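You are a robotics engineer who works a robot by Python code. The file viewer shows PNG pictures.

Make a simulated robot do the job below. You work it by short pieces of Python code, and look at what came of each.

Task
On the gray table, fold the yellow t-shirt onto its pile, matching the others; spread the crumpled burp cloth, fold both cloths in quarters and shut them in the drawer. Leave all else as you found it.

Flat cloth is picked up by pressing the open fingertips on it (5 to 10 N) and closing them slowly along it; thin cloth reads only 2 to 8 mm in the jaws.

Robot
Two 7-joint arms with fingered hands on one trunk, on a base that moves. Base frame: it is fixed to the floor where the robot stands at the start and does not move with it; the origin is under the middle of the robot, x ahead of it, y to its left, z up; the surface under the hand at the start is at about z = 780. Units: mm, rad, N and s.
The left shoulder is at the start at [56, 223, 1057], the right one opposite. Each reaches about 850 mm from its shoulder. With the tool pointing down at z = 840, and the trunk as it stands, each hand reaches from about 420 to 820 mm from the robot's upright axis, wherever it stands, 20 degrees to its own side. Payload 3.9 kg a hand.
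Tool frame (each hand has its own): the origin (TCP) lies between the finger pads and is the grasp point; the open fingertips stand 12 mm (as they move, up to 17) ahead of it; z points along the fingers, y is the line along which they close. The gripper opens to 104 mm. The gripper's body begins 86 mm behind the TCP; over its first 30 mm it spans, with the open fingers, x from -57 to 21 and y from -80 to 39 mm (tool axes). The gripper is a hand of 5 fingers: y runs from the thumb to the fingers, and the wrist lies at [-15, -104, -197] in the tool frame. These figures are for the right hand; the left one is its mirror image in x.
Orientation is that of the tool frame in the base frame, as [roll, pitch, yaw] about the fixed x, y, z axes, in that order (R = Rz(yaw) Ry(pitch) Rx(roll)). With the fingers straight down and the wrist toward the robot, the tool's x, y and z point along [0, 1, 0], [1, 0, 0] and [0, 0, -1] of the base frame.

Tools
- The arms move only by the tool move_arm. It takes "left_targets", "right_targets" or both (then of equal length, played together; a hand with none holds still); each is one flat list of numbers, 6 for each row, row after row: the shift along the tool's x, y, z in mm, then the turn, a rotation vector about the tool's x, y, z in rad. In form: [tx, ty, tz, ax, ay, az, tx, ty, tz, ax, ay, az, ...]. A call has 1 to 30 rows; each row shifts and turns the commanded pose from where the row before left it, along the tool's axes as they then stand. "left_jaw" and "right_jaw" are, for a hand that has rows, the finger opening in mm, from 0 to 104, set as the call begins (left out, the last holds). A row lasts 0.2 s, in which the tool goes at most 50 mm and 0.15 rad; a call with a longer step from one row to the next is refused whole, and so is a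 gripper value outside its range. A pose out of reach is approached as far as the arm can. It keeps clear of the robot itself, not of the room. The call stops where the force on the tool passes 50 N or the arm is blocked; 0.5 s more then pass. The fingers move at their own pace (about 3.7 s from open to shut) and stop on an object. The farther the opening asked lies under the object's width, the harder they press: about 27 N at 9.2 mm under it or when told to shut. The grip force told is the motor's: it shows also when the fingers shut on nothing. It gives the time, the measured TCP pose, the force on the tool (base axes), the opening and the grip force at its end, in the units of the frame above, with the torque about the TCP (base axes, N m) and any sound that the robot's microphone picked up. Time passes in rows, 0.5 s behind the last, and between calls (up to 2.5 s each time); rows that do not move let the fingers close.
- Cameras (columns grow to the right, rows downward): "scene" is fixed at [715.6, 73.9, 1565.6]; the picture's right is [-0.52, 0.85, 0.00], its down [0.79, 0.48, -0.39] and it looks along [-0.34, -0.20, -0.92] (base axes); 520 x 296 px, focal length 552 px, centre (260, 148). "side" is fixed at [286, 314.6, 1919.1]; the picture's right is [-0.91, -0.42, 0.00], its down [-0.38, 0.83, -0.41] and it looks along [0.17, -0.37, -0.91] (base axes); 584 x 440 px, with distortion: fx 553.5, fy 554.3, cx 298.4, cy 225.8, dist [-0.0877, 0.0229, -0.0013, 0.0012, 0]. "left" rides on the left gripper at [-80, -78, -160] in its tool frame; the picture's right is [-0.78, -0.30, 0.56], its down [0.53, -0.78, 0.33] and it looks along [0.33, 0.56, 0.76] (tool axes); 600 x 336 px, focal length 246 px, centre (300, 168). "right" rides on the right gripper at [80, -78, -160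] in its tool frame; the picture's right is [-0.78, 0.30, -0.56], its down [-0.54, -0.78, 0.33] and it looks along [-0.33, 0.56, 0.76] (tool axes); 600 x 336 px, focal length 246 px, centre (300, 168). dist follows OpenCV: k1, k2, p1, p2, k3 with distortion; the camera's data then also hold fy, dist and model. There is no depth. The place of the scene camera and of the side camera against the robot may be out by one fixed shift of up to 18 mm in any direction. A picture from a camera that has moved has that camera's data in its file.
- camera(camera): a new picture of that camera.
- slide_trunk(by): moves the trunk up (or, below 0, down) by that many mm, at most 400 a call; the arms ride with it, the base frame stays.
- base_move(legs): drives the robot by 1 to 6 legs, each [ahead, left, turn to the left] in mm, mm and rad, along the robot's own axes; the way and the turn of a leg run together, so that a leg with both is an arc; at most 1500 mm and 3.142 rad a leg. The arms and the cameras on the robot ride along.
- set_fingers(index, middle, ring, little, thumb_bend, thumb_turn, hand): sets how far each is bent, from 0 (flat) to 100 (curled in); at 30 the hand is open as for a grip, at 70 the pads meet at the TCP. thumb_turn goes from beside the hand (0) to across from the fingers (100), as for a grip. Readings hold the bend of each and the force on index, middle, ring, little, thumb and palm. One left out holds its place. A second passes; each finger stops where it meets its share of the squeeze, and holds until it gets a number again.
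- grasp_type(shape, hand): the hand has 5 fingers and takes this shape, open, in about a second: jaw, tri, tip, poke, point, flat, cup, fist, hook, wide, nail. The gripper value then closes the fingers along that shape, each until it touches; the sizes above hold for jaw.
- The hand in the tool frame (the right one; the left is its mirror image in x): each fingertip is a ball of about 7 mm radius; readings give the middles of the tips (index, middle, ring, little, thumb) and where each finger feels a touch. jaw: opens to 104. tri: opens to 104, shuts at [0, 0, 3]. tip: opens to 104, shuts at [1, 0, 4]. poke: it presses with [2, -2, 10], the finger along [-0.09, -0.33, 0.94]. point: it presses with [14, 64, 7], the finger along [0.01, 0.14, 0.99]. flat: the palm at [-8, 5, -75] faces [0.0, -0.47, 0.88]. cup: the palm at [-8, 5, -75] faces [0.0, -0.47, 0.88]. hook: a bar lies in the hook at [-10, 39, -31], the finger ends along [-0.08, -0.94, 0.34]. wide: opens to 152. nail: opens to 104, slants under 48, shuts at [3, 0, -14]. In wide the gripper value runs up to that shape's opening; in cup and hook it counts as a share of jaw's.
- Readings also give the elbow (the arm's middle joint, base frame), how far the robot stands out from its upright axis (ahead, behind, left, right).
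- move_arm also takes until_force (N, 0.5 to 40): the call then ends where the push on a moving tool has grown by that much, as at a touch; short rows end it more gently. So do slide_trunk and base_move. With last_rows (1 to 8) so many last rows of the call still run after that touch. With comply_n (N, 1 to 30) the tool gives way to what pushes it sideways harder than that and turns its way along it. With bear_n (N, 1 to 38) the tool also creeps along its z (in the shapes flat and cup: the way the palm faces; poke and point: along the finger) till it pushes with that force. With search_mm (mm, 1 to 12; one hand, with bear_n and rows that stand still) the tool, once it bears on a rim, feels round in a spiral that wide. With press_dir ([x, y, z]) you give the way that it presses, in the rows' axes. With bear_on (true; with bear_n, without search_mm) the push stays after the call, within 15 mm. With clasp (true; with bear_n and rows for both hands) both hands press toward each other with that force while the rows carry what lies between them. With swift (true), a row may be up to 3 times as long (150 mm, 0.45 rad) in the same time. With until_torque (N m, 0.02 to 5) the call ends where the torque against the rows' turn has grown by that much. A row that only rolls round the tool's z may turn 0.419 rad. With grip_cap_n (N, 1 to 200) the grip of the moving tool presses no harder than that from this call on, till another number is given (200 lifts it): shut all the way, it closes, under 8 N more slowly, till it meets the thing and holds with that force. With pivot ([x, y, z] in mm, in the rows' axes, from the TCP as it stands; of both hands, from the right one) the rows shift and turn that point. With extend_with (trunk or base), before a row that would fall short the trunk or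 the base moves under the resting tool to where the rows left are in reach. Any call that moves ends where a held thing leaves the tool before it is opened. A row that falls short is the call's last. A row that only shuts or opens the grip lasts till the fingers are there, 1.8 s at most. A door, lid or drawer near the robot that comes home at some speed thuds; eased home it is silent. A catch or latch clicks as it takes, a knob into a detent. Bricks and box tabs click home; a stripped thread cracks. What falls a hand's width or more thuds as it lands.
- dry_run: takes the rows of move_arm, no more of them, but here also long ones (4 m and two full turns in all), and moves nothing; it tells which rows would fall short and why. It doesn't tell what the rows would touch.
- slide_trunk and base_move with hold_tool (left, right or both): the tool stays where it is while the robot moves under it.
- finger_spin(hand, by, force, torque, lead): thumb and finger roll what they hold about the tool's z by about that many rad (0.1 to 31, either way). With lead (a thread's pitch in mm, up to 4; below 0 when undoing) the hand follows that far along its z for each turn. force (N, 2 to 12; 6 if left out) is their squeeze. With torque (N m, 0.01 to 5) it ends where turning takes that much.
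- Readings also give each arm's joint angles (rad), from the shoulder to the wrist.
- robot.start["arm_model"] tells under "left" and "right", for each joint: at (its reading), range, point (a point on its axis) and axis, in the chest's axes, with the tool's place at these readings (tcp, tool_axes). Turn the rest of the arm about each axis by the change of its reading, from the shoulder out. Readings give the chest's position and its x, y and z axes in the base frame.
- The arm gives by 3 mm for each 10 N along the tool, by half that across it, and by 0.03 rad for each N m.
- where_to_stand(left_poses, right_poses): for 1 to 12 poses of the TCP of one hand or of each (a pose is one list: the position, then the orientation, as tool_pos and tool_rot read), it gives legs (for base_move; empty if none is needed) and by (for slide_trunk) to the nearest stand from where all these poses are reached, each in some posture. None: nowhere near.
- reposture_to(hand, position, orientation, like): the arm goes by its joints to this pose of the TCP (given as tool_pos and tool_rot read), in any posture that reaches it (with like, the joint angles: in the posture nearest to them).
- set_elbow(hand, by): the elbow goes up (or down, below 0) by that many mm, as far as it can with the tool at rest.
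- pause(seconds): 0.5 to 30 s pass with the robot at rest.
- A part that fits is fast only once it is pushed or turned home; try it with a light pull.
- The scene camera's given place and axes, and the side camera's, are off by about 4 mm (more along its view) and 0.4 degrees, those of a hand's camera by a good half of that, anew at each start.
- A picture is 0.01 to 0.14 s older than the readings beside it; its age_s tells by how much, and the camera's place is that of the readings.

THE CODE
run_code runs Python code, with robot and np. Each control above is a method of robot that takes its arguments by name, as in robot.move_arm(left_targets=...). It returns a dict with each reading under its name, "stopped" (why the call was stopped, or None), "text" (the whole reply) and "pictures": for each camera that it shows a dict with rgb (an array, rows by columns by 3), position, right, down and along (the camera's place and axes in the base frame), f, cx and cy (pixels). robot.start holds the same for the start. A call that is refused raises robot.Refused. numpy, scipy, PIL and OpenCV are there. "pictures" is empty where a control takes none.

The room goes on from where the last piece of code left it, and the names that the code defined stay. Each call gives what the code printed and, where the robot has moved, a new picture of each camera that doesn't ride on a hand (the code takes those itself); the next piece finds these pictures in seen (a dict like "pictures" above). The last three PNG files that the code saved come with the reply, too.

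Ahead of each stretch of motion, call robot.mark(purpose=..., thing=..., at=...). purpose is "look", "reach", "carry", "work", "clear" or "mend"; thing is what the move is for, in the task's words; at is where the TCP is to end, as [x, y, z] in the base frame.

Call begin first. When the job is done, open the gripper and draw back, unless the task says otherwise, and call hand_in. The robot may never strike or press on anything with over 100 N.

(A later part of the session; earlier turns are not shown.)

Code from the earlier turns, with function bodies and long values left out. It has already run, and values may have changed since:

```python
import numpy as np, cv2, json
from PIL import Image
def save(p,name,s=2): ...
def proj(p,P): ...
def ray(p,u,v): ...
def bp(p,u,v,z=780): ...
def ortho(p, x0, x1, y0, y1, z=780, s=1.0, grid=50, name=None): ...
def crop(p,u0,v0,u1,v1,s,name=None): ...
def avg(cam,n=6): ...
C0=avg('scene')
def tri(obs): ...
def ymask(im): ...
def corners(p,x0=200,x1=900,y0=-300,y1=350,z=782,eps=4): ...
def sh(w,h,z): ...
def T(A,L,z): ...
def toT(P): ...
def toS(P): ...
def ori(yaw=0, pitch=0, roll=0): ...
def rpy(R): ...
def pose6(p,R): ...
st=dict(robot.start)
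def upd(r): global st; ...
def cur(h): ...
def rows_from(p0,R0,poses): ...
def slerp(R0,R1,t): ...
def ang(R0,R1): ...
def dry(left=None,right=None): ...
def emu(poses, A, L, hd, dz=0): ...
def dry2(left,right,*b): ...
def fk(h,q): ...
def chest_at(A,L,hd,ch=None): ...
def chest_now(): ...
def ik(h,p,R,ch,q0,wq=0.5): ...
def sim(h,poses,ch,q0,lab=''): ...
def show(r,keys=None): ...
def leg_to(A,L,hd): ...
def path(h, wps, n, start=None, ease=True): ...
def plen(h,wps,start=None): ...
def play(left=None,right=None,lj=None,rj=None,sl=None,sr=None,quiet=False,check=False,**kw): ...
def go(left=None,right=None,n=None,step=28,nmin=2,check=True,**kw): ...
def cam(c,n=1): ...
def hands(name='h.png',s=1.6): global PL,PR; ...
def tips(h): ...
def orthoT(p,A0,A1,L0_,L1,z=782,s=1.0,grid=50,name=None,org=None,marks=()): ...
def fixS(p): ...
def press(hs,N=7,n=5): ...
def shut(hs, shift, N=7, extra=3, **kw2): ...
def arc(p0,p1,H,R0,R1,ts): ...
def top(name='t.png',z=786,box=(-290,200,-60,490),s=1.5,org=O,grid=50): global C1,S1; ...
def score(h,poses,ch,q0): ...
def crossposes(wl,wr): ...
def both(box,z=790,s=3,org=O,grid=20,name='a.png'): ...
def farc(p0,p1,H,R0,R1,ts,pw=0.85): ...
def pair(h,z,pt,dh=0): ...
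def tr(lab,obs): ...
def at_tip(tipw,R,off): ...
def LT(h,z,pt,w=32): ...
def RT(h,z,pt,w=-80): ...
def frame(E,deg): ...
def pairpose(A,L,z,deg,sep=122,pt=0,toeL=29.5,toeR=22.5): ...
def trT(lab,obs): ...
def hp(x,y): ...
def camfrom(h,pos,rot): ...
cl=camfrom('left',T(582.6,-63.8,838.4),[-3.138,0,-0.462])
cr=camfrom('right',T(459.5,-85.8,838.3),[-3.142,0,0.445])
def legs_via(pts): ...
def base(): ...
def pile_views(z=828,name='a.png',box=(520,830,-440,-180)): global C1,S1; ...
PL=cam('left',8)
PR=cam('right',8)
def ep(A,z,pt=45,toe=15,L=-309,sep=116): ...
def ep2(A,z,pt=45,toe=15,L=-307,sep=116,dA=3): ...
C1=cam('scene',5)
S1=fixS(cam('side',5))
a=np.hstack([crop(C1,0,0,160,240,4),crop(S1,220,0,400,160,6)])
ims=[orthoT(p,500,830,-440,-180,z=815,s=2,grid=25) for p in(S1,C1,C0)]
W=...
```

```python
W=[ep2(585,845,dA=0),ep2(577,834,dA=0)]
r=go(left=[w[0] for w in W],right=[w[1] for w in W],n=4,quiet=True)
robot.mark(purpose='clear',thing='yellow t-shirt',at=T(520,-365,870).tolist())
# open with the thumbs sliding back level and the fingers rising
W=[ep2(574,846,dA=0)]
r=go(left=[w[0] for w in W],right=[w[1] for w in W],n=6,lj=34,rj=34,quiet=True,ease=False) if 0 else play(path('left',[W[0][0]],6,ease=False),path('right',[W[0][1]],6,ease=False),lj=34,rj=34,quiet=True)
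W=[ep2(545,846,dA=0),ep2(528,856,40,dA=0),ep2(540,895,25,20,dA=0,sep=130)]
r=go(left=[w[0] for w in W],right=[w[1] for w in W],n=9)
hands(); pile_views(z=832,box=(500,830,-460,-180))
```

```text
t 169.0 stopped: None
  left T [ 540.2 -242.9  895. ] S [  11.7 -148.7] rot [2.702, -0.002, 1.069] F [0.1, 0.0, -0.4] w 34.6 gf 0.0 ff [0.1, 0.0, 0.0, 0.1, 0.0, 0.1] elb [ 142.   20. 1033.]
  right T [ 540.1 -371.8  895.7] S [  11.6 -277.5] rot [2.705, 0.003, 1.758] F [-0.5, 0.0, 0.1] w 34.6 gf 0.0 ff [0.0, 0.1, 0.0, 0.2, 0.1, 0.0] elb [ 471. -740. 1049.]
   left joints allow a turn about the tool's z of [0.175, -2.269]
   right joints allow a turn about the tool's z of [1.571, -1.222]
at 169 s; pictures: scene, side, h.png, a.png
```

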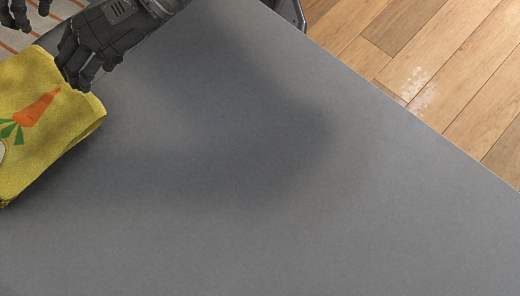

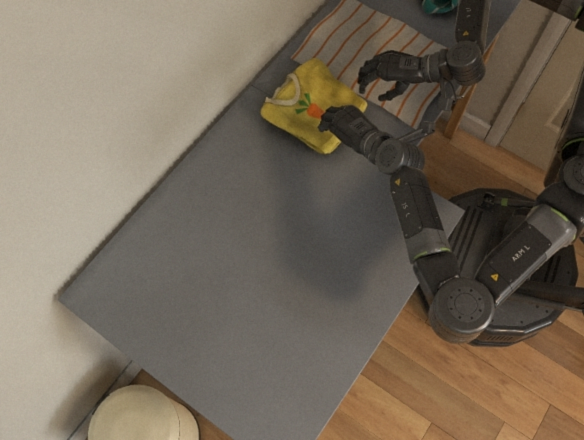

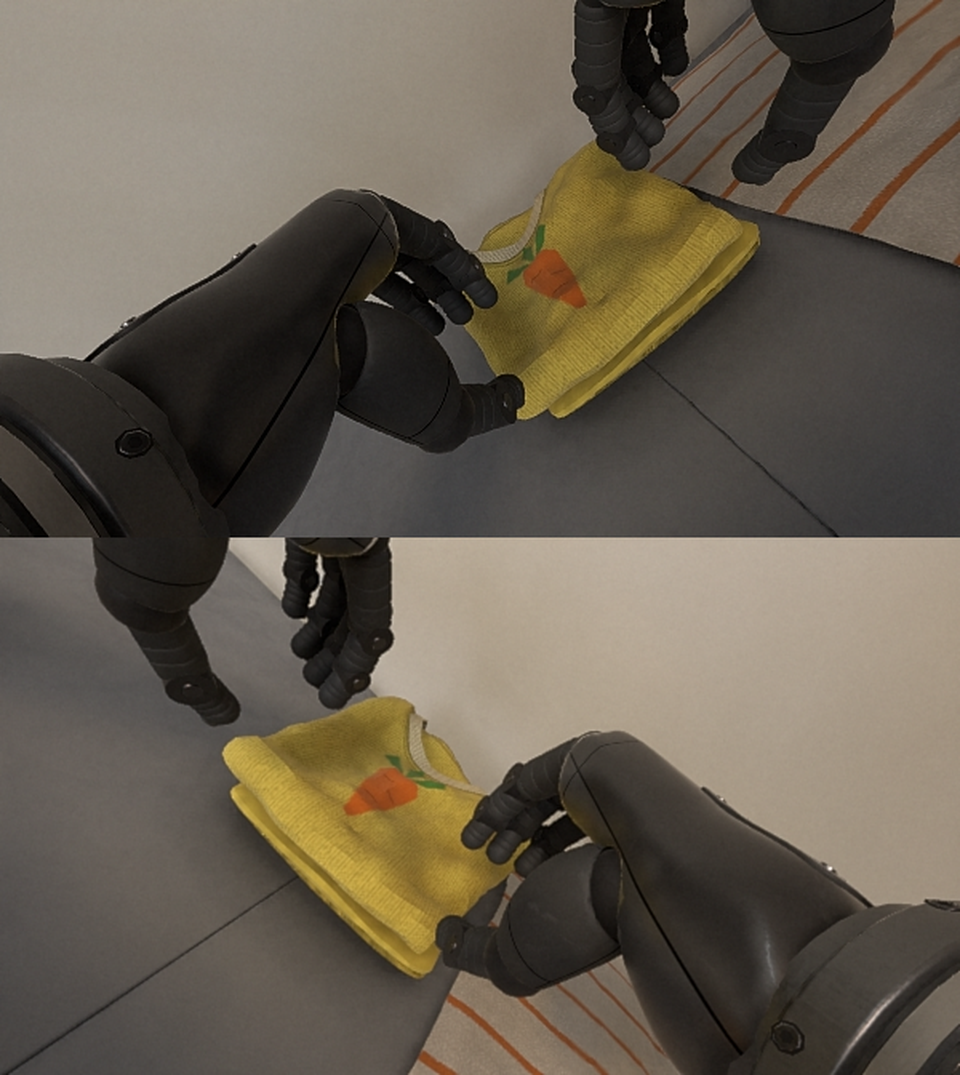

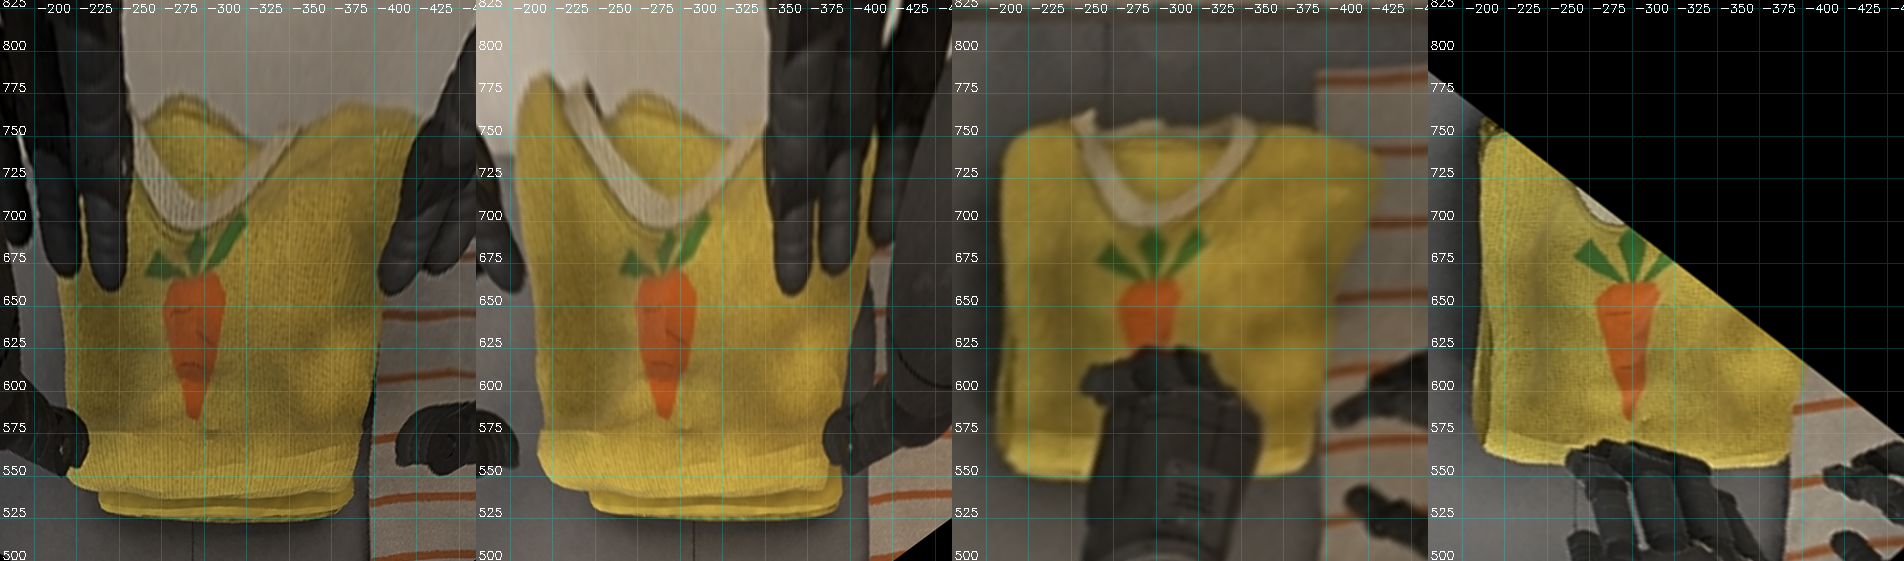

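```python
hands(); S1=fixS(cam('side',10)); C1=cam('scene',6)
print(base(),[toT(cur(h)[0]).round() for h in('left','right')])
crop(S1,245,40,385,170,8,'a.png'); crop(PL,280,60,500,280,5,'b.png')
print(toT(bp(S1,314,58,825)).round(),toT(bp(S1,314,58,810)).round())
trT('right shoulder',[(S1,314,58.5),hp(596,142)])
```

```text
[  51.8 -524.9    9.9] [array([ 540., -243.,  895.]), array([ 540., -372.,  896.])]
[ 743. -434.  825.] [ 750. -445.  810.]
right shoulder [ 734.3 -419.6  841.2] [[-0.2, 0.4], [0.2, -0.6]]
at 169 s; pictures: h.png, a.png, b.png
```

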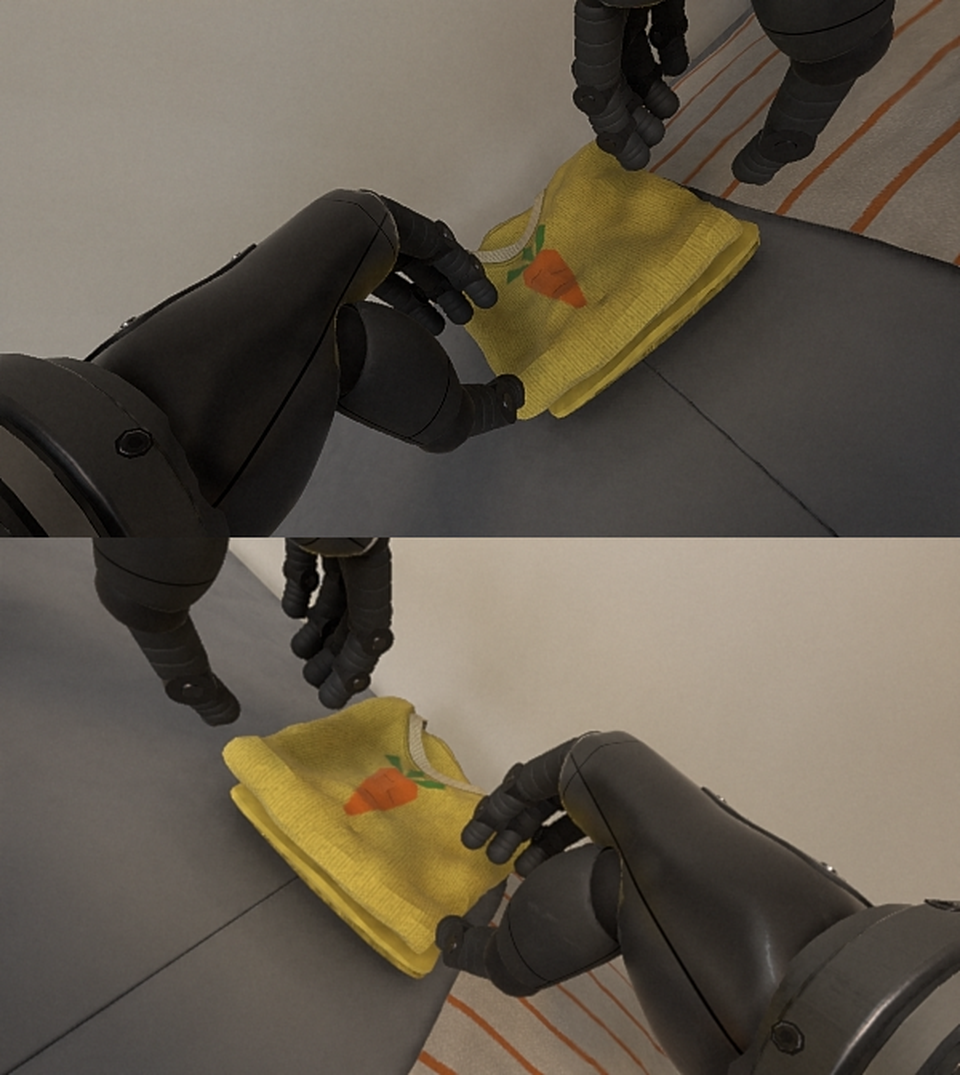

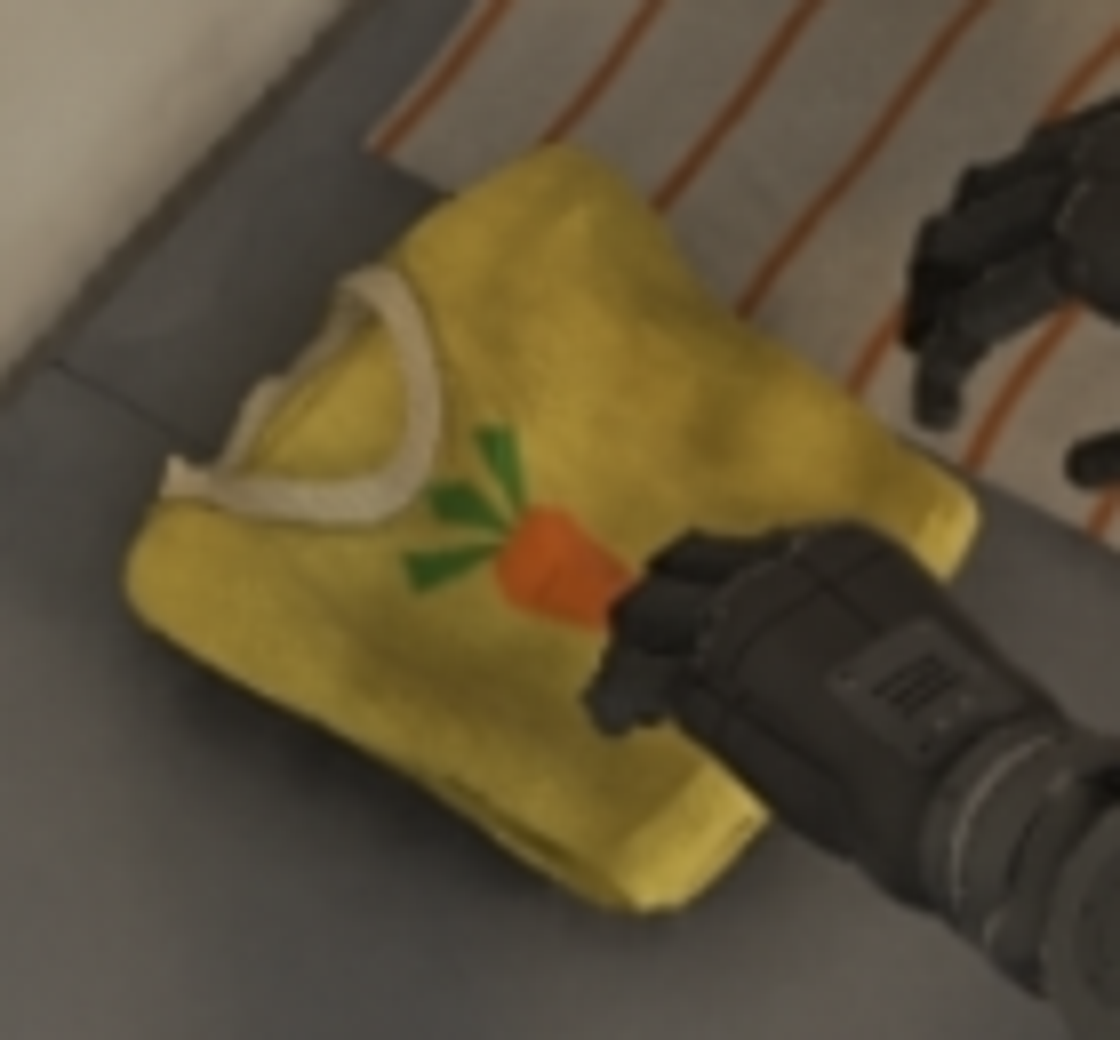

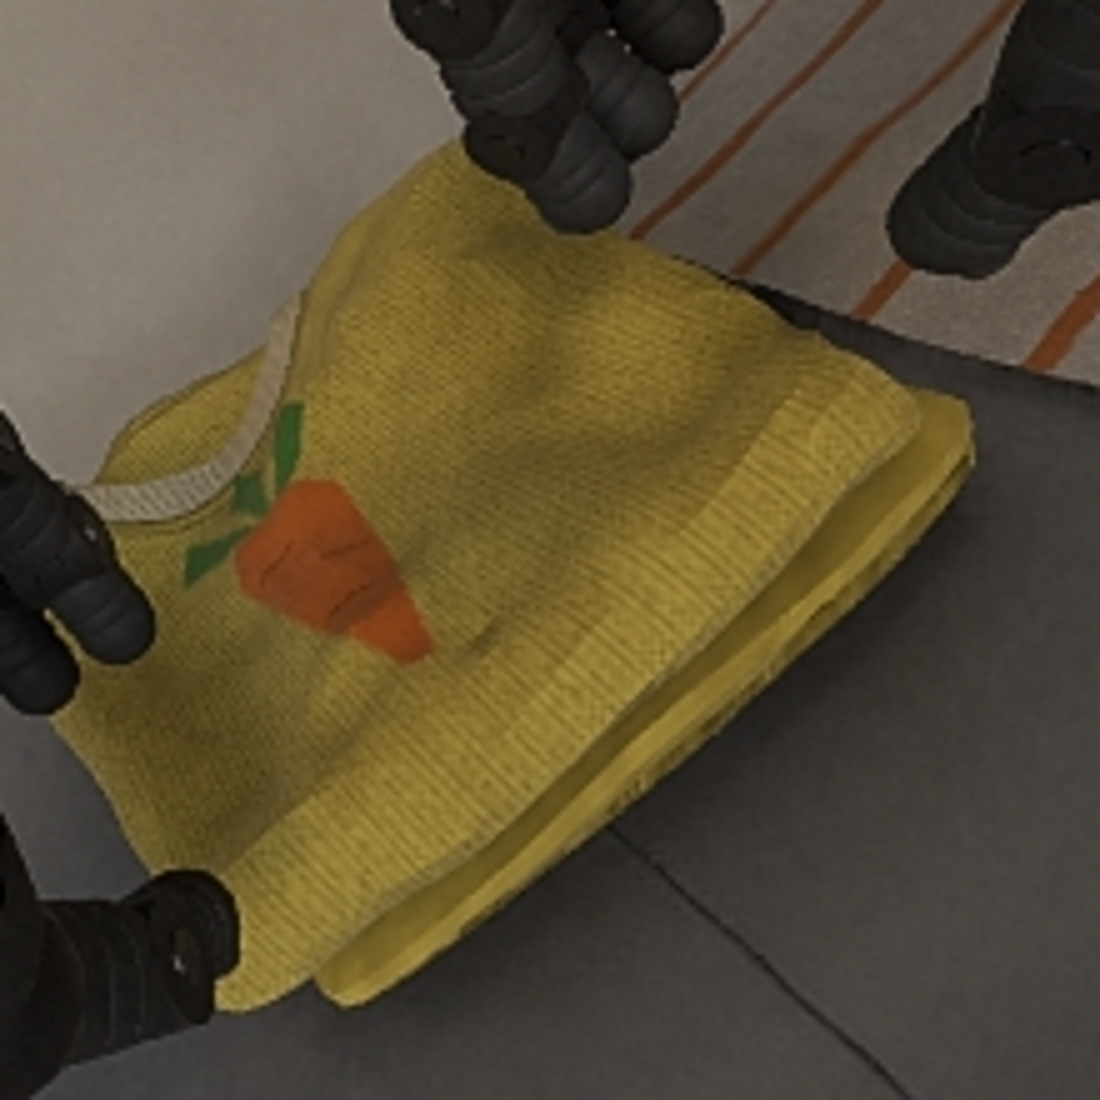

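```python
def RTip(A,L,z,yaw=75): return at_tip(T(A,L,z),ori(yaw),[-10,5,4])
robot.mark(purpose='mend',thing='yellow t-shirt',at=RTip(728,-395,822)[0].tolist())
r=go(left=[(T(640,-268,885),ori(-25,8)),(T(672,-278,862),ori(-25)),(T(674,-280,838),ori(-25))],
     right=[RTip(640,-425,890,45),RTip(722,-436,872,72),RTip(728,-434,860)],rj=0,lj=24,step=26)
hands('h0.png')
r=go(right=[RTip(728,-424,838),RTip(728,-408,825),RTip(728,-394,823)],n=8)
hands(); S1=fixS(cam('side',6)); crop(S1,245,20,385,170,7,'a.png')
```

```text
t 172.4 stopped: None
  left T [ 673.8 -280.1  836.9] S [ 145.3 -185.8] rot [-3.136, 0.002, 0.949] F [0.1, -0.3, 0.1] w 25.0 gf 0.0 ff [0.0, 0.0, 0.0, 0.0, 0.1, 0.0] elb [ 315.  -84. 1046.]
  right T [ 716.9 -436.1  862.7] S [ 188.3 -341.8] rot [3.136, -0.007, 2.695] F [-0.2, -0.4, -0.3] w 0.0 gf 3.5 ff [0.1, 0.0, 0.1, 0.0, 0.0, 0.0] elb [ 470. -739. 1036.]
   left joints allow a turn about the tool's z of [1.047, -2.269]
   right joints allow a turn about the tool's z of [2.269, -0.349]
t 174.4 stopped: None
  left T [ 674.1 -279.8  836.9] S [ 145.6 -185.6] rot [-3.136, 0.002, 0.949] F [0.0, 0.0, 0.0] w 25.0 gf 0.2 ff [0.1, 0.0, 0.1, 0.1, 0.0, 0.1] elb [ 315.  -84. 1046.]
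  right T [ 718.1 -396.2  826.5] S [ 189.6 -301.9] rot [3.142, 0.0, 2.702] F [-0.1, -0.8, 0.1] w 0.0 gf 26.8 ff [0.0, 0.0, 0.0, 0.0, 0.0, 0.1] elb [ 467. -692. 1025.]
   right joints allow a turn about the tool's z of [1.92, -0.175]
at 175 s; pictures: scene, side, h0.png, h.png, a.png
```

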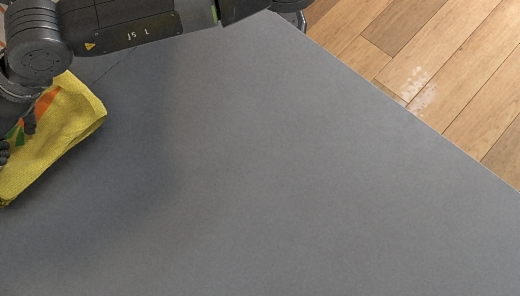

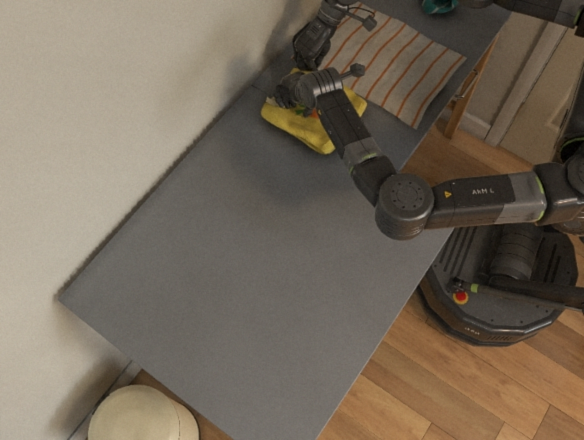

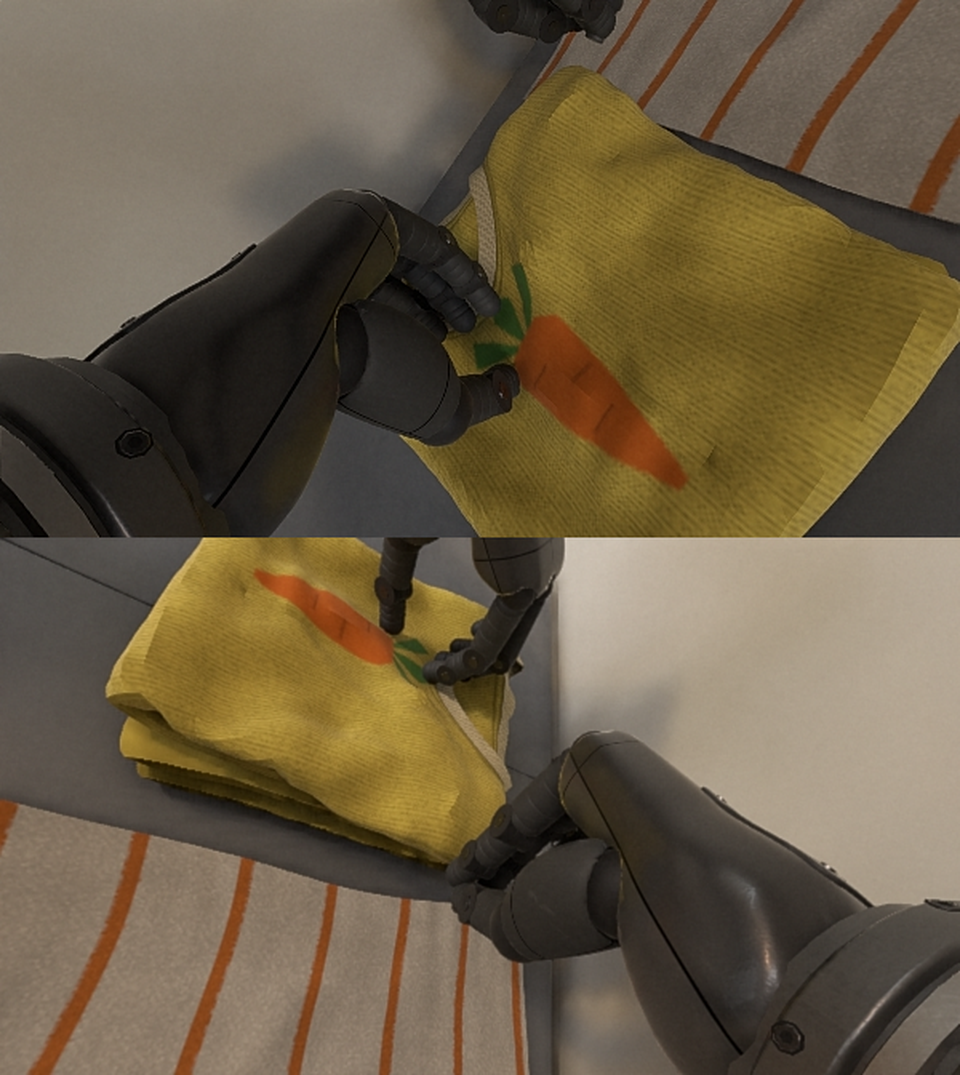

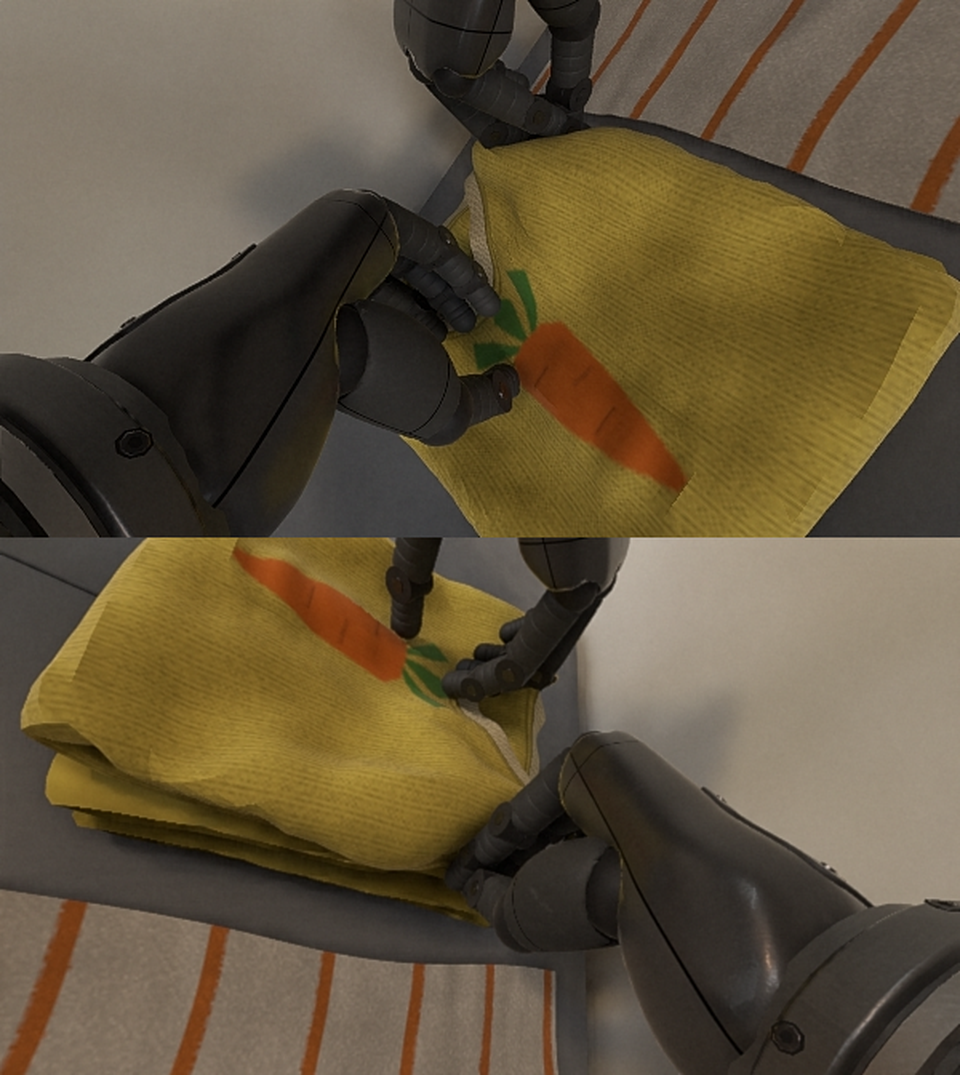

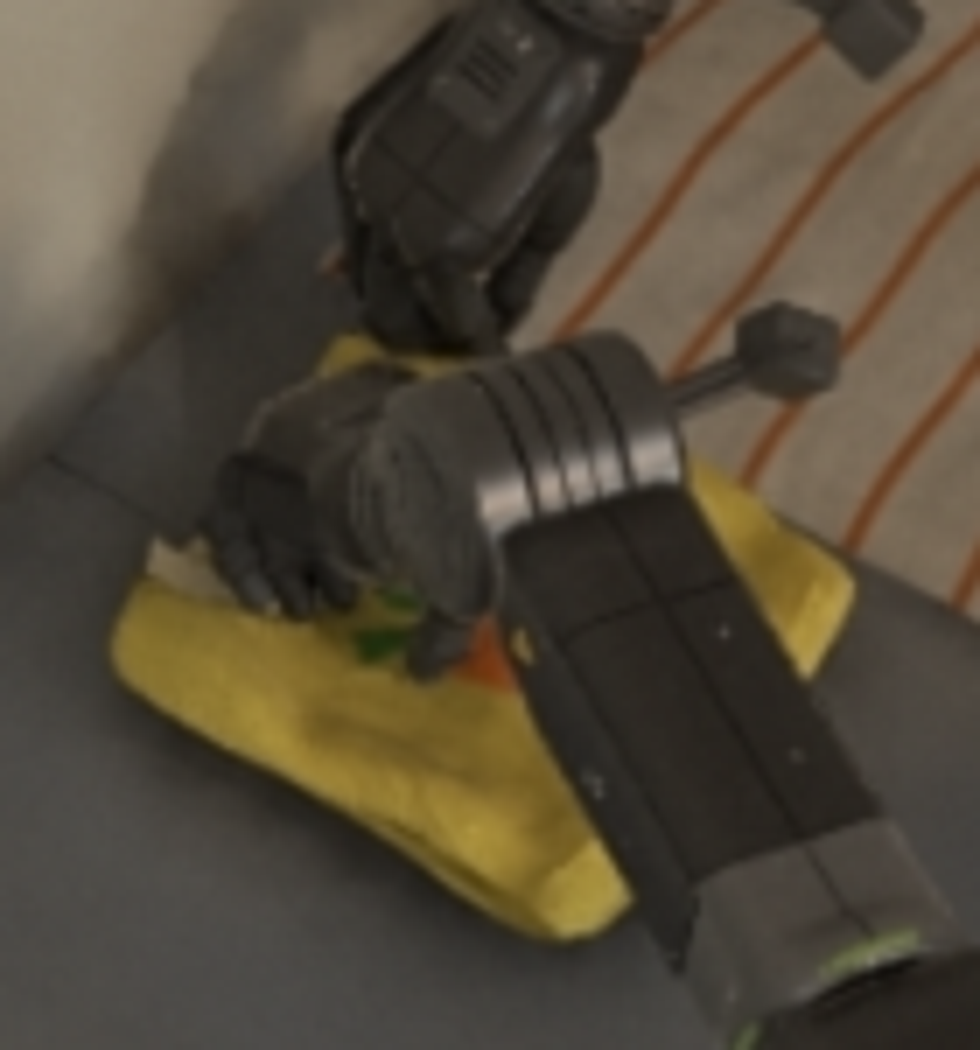

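```python
print([toT(cur(h)[0]).round() for h in('left','right')])
robot.mark(purpose='clear',thing='yellow t-shirt',at=T(690,-470,890).tolist())
r=go(left=[(T(672,-279,860),ori(-25)),(T(650,-262,905),ori(-22))],
     right=[RTip(724,-425,826),RTip(715,-450,850,72),RTip(700,-470,890,62)],step=22,rj=40)
hands(); pile_views(z=832,box=(500,830,-460,-180))
```

```text
[array([ 674., -280.,  837.]), array([ 718., -396.,  826.])]
t 176.7 stopped: None
  left T [ 649.4 -262.   905.1] S [ 120.9 -167.8] rot [3.136, -0.002, 1.002] F [0.0, -0.2, -0.2] w 25.0 gf 0.1 ff [0.0, 0.0, 0.0, 0.1, 0.0, 0.0] elb [ 291.  -61. 1078.]
  right T [ 688.3 -470.6  894.7] S [ 159.7 -376.3] rot [-3.14, 0.005, 2.464] F [-0.4, -0.1, -0.5] w 39.8 gf 0.1 ff [0.0, 0.0, 0.0, 0.0, 0.0, 0.0] elb [ 463. -808. 1062.]
   left joints allow a turn about the tool's z of [1.222, -2.443]
   right joints allow a turn about the tool's z of [2.443, -0.873]
at 177 s; pictures: scene, side, h.png, a.png
```

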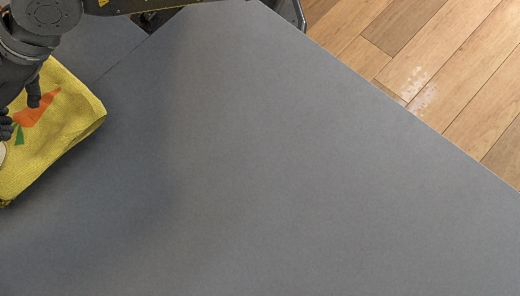

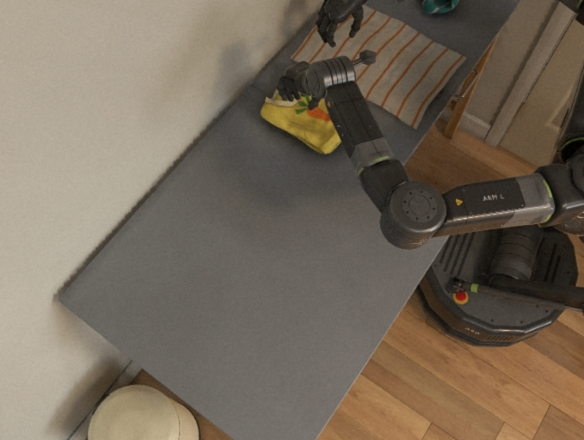

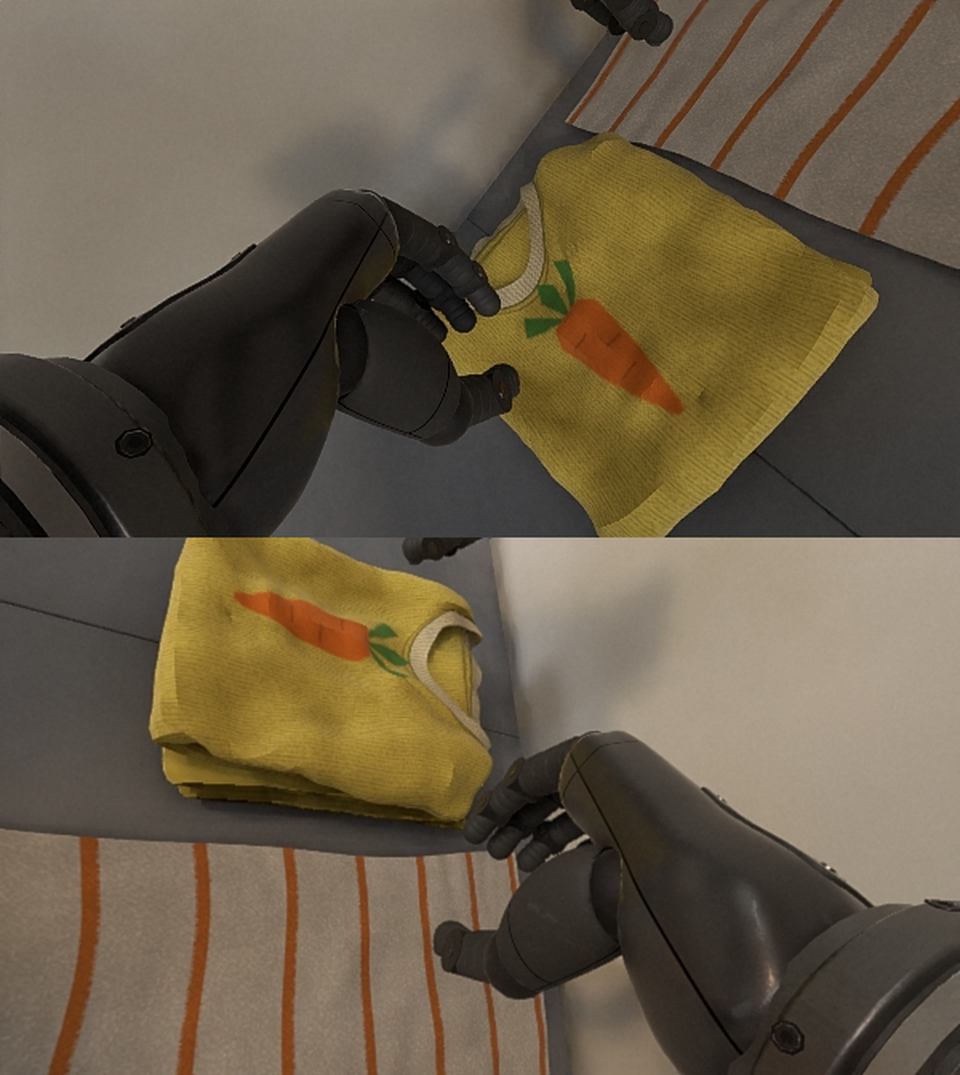

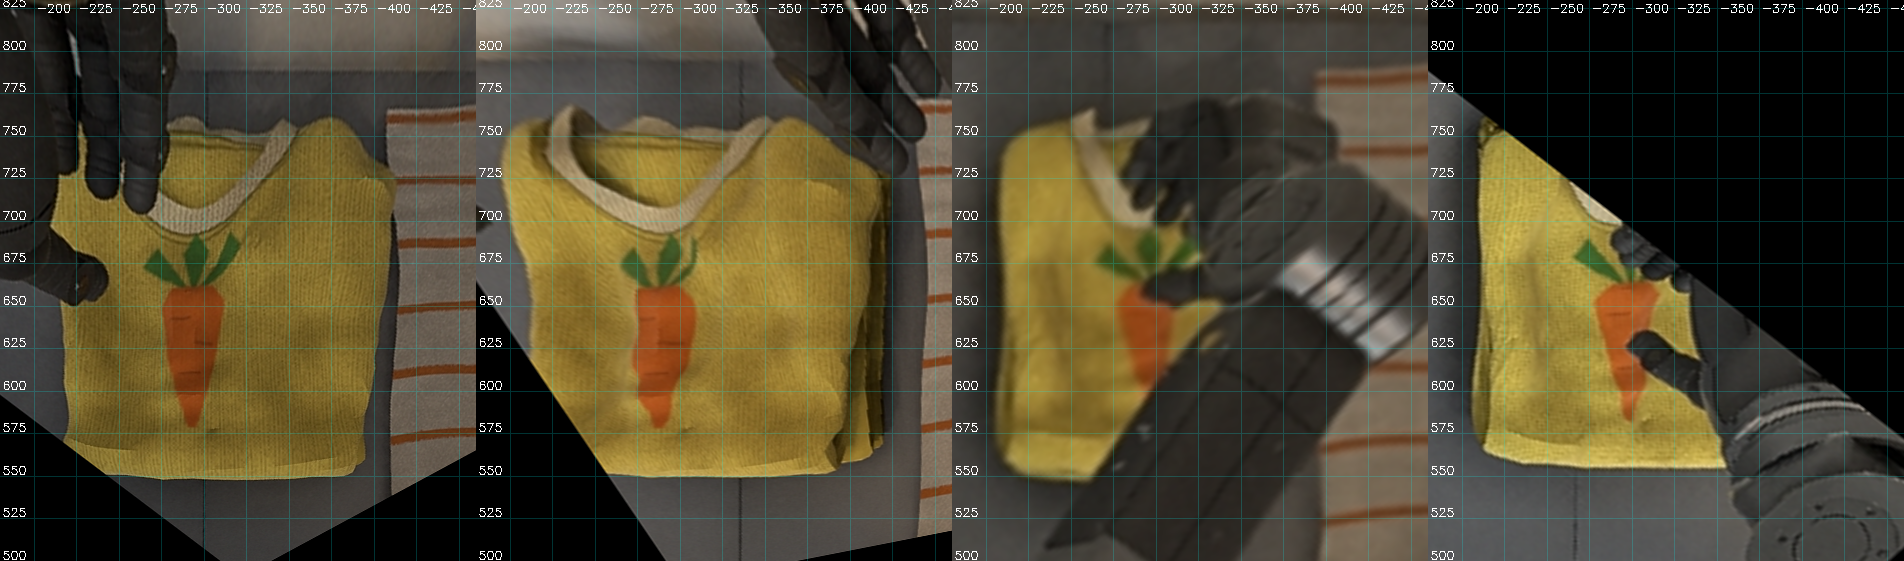

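```python
robot.mark(purpose='reach',thing='burp cloth',at=T(590,-830,900).tolist())
r=robot.base_move(legs=legs_via([(-5,-455,-5)])); show(r); print(base())
W=[(T(590,-720,945),ori(5)),(T(585,-850,945),ori(-30))]
q=sim('right',path('right',W,8),chest_now(),st['right_joint angles'])
hands('h0.png'); PLa,PRa=PL,PR
```

```text
t 178.6 stopped: None
  left T [ 641.  -353.4  904.9] S [ 112.5 -259.1] rot [3.136, -0.002, 0.744] F [0.0, -0.3, -0.1] w 25.0 gf 0.0 ff [0.0, 0.1, 0.1, 0.0, 0.0, 0.0] elb [ 346.  -68. 1078.]
  right T [ 625.2 -564.2  894.5] S [  96.7 -470. ] rot [-3.14, 0.005, 2.21] F [-0.2, 0.0, -0.2] w 39.8 gf 0.1 ff [0.0, 0.0, 0.0, 0.1, 0.1, 0.1] elb [ 322. -833. 1062.]
[  -5.9 -459.2   -4.9]
 r [ 621. -581.  900.] q [ 1.76  0.49 -1.48  1.3   1.57 -1.03 -0.03] err 0 0.00 elb [ 316. -846. 1066.] wr [ 554. -662. 1097.]
 r [ 615. -608.  909.] q [ 1.79  0.57 -1.5   1.39  1.51 -1.04  0.14] err 0 0.00 elb [ 302. -867. 1074.] wr [ 538. -680. 1106.]
 r [ 605. -652.  923.] q [ 1.84  0.67 -1.53  1.49  1.42 -1.07  0.38] err 0 0.00 elb [ 280. -895. 1086.] wr [ 515. -707. 1120.]
 r [ 593. -707.  941.] q [ 1.89  0.78 -1.56  1.58  1.32 -1.16  0.63] err 0 0.00 elb [ 254. -921. 1097.] wr [ 492. -737. 1138.]
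 r [ 588. -762.  945.] q [ 1.92  0.85 -1.58  1.6   1.24 -1.24  0.83] err 0 0.00 elb [ 236. -936. 1101.] wr [ 483. -765. 1142.]
 r [ 587. -806.  945.] q [ 1.94  0.89 -1.6   1.58  1.18 -1.31  0.97] err 0 0.00 elb [ 226. -944. 1102.] wr [ 483. -788. 1142.]
 r [ 586. -834.  945.] q [ 1.95  0.9  -1.62  1.55  1.15 -1.35  1.04] err 0 0.00 elb [ 222. -947. 1102.] wr [ 485. -802. 1142.]
 r [ 585. -850.  945.] q [ 1.95  0.91 -1.62  1.53  1.13 -1.38  1.08] err 0 0.00 elb [ 220. -948. 1102.] wr [ 487. -811. 1142.]
at 179 s; pictures: scene, side, h0.png
```

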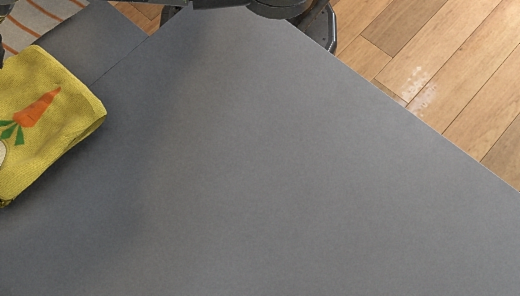

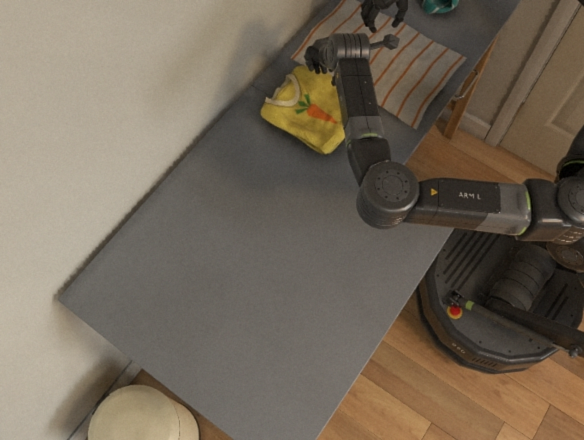

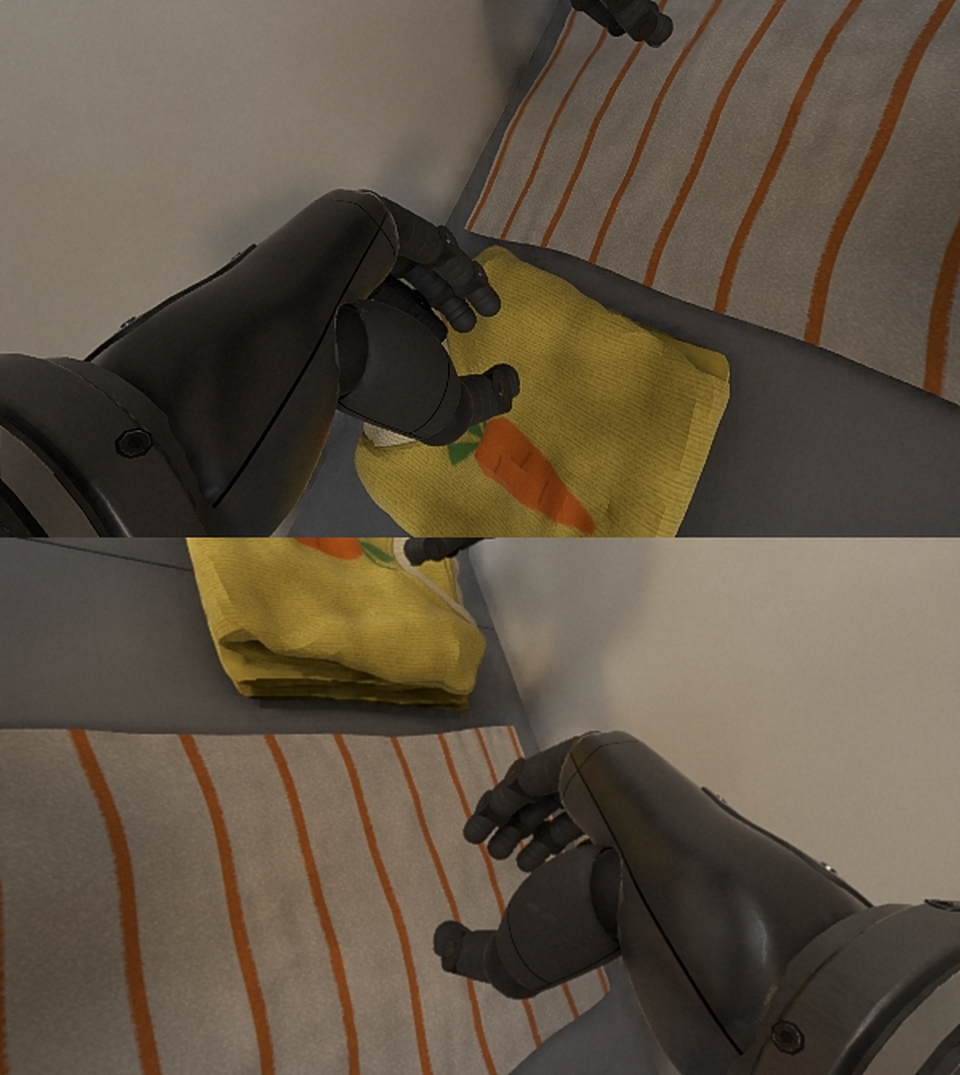

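```python
r=go(right=[(T(590,-720,945),ori(5)),(T(585,-880,945),ori(-32))],step=28)
PR=cam('right',6); PRb=PR; save(PR,'a.png',2.2)
orthoT(PR,470,740,-980,-720,z=810,s=3.5,grid=25,name='b.png')
```

```text
t 183.1 stopped: None
  left T [ 640.7 -354.2  905.1] S [ 112.1 -259.9] rot [3.136, -0.002, 0.744] F [0.1, -0.1, -0.1] w 25.0 gf 0.0 ff [0.0, 0.0, 0.1, 0.0, 0.0, 0.0] elb [ 346.  -68. 1078.]
  right T [ 584.9 -879.   944.8] S [  56.4 -784.8] rot [3.136, -0.003, 0.833] F [-0.3, 0.0, -0.1] w 39.8 gf 0.1 ff [0.0, 0.0, 0.0, 0.0, 0.0, 0.0] elb [ 210. -956. 1100.]
   right joints allow a turn about the tool's z of [1.745, -1.92]
at 183 s; pictures: scene, side, a.png, b.png
```

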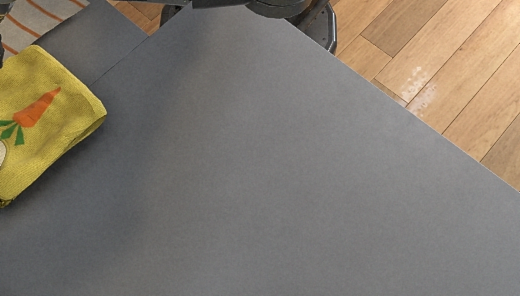

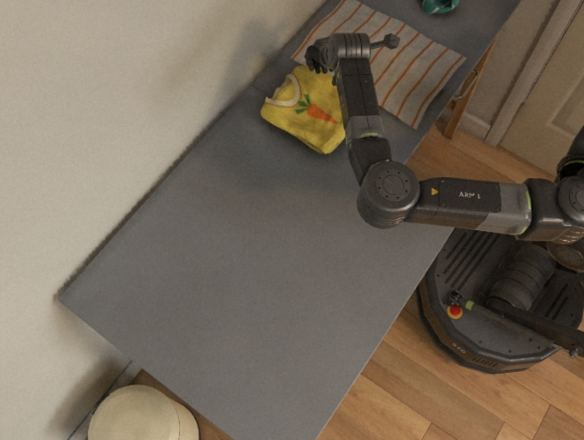

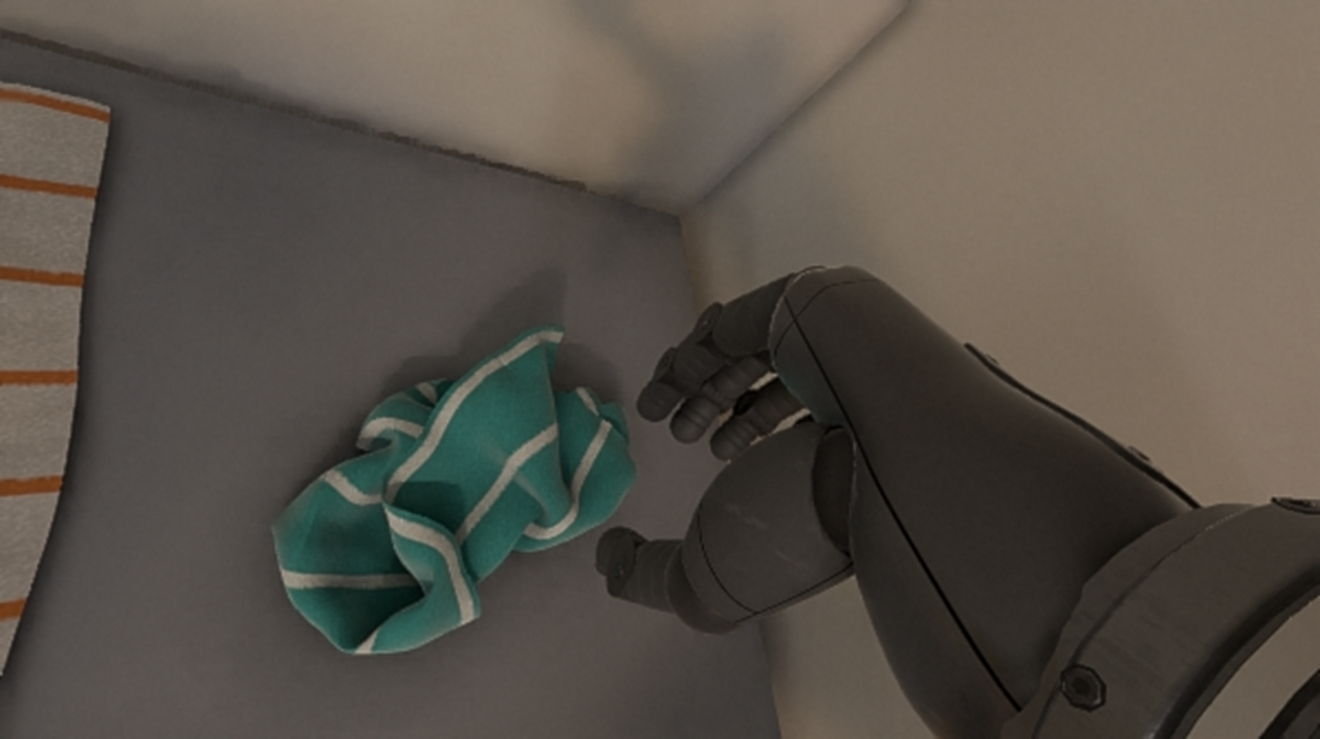

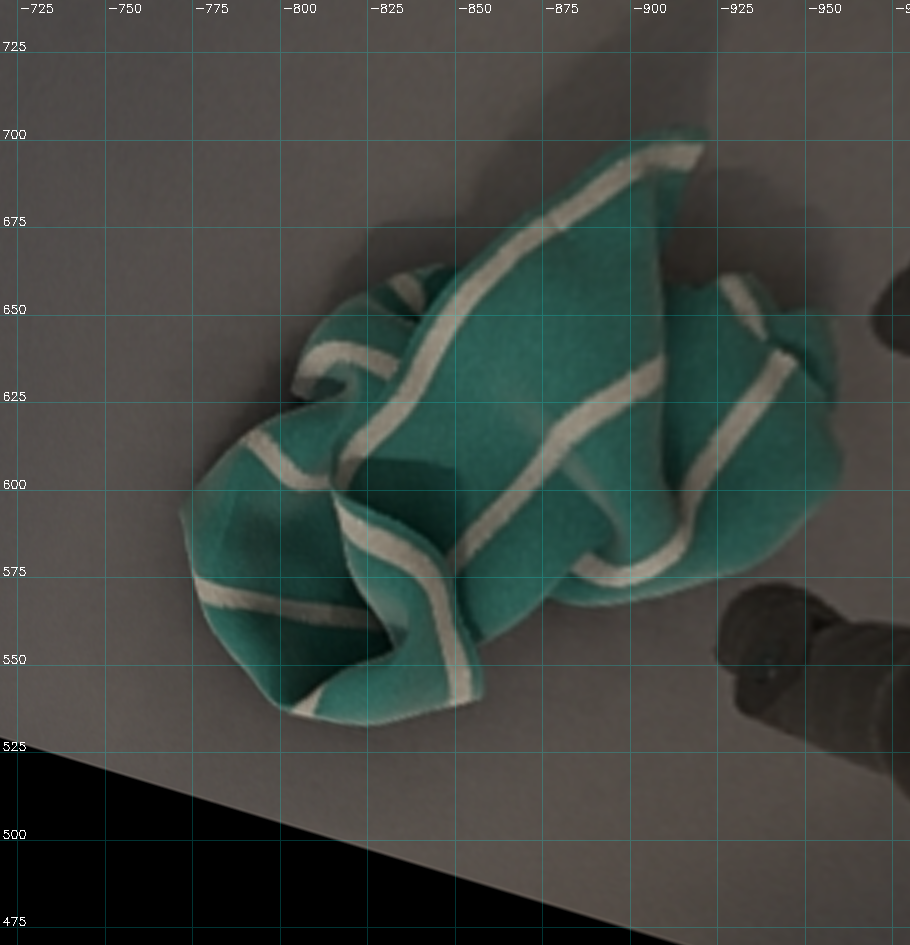

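```python
cl2=camfrom('left',T(579.7,-21.6,869.2),[3.142,0,-0.464]) if 0 else None
S1=fixS(cam('side',8))
trT('A',[(PRb,563/2.2,329/2.2),(cl,221/1.6,55/1.6),(cr,729/1.6,(578-537.6)/1.6)])
trT('A2',[(PRb,563/2.2,329/2.2),(cr,729/1.6,(578-537.6)/1.6)])
for z in(790,810,830,850):
    print(z,'A',toT(bp(PRb,563/2.2,329/2.2,z)).round(),'B',toT(bp(PRb,479/2.2,616/2.2,z)).round(),(proj(S1,bp(PRb,479/2.2,616/2.2,z))).round(1),'cup',toT(bp(PRb,356/2.2,652/2.2,z)).round(),proj(S1,bp(PRb,356/2.2,652/2.2,z)).round(1))
crop(S1,405,0,475,25,14,'a.png'); crop(PRb,115,135,300,310,6,'b.png')
```

```text
A [ 685.9 -906.9  836.6] [[-0.1, 2.0], [-1.6, 0.8], [0.0, 1.0]]
A2 [ 688.2 -906.9  837.7] [[-0.0, 0.0], [0.0, 0.0]]
790 A [ 711. -931.  790.] B [ 539. -863.  790.] [460.4   2.5] cup [ 535. -806.  790.] [452.2  15.3]
810 A [ 702. -921.  810.] B [ 541. -857.  810.] [460.8  -2. ] cup [ 537. -804.  810.] [453.   10.1]
830 A [ 692. -911.  830.] B [ 542. -851.  830.] [461.2  -6.6] cup [ 539. -801.  830.] [453.9   4.7]
850 A [ 682. -901.  850.] B [ 543. -845.  850.] [461.7 -11.3] cup [ 540. -799.  850.] [454.8  -0.7]
at 183 s; pictures: a.png, b.png
```

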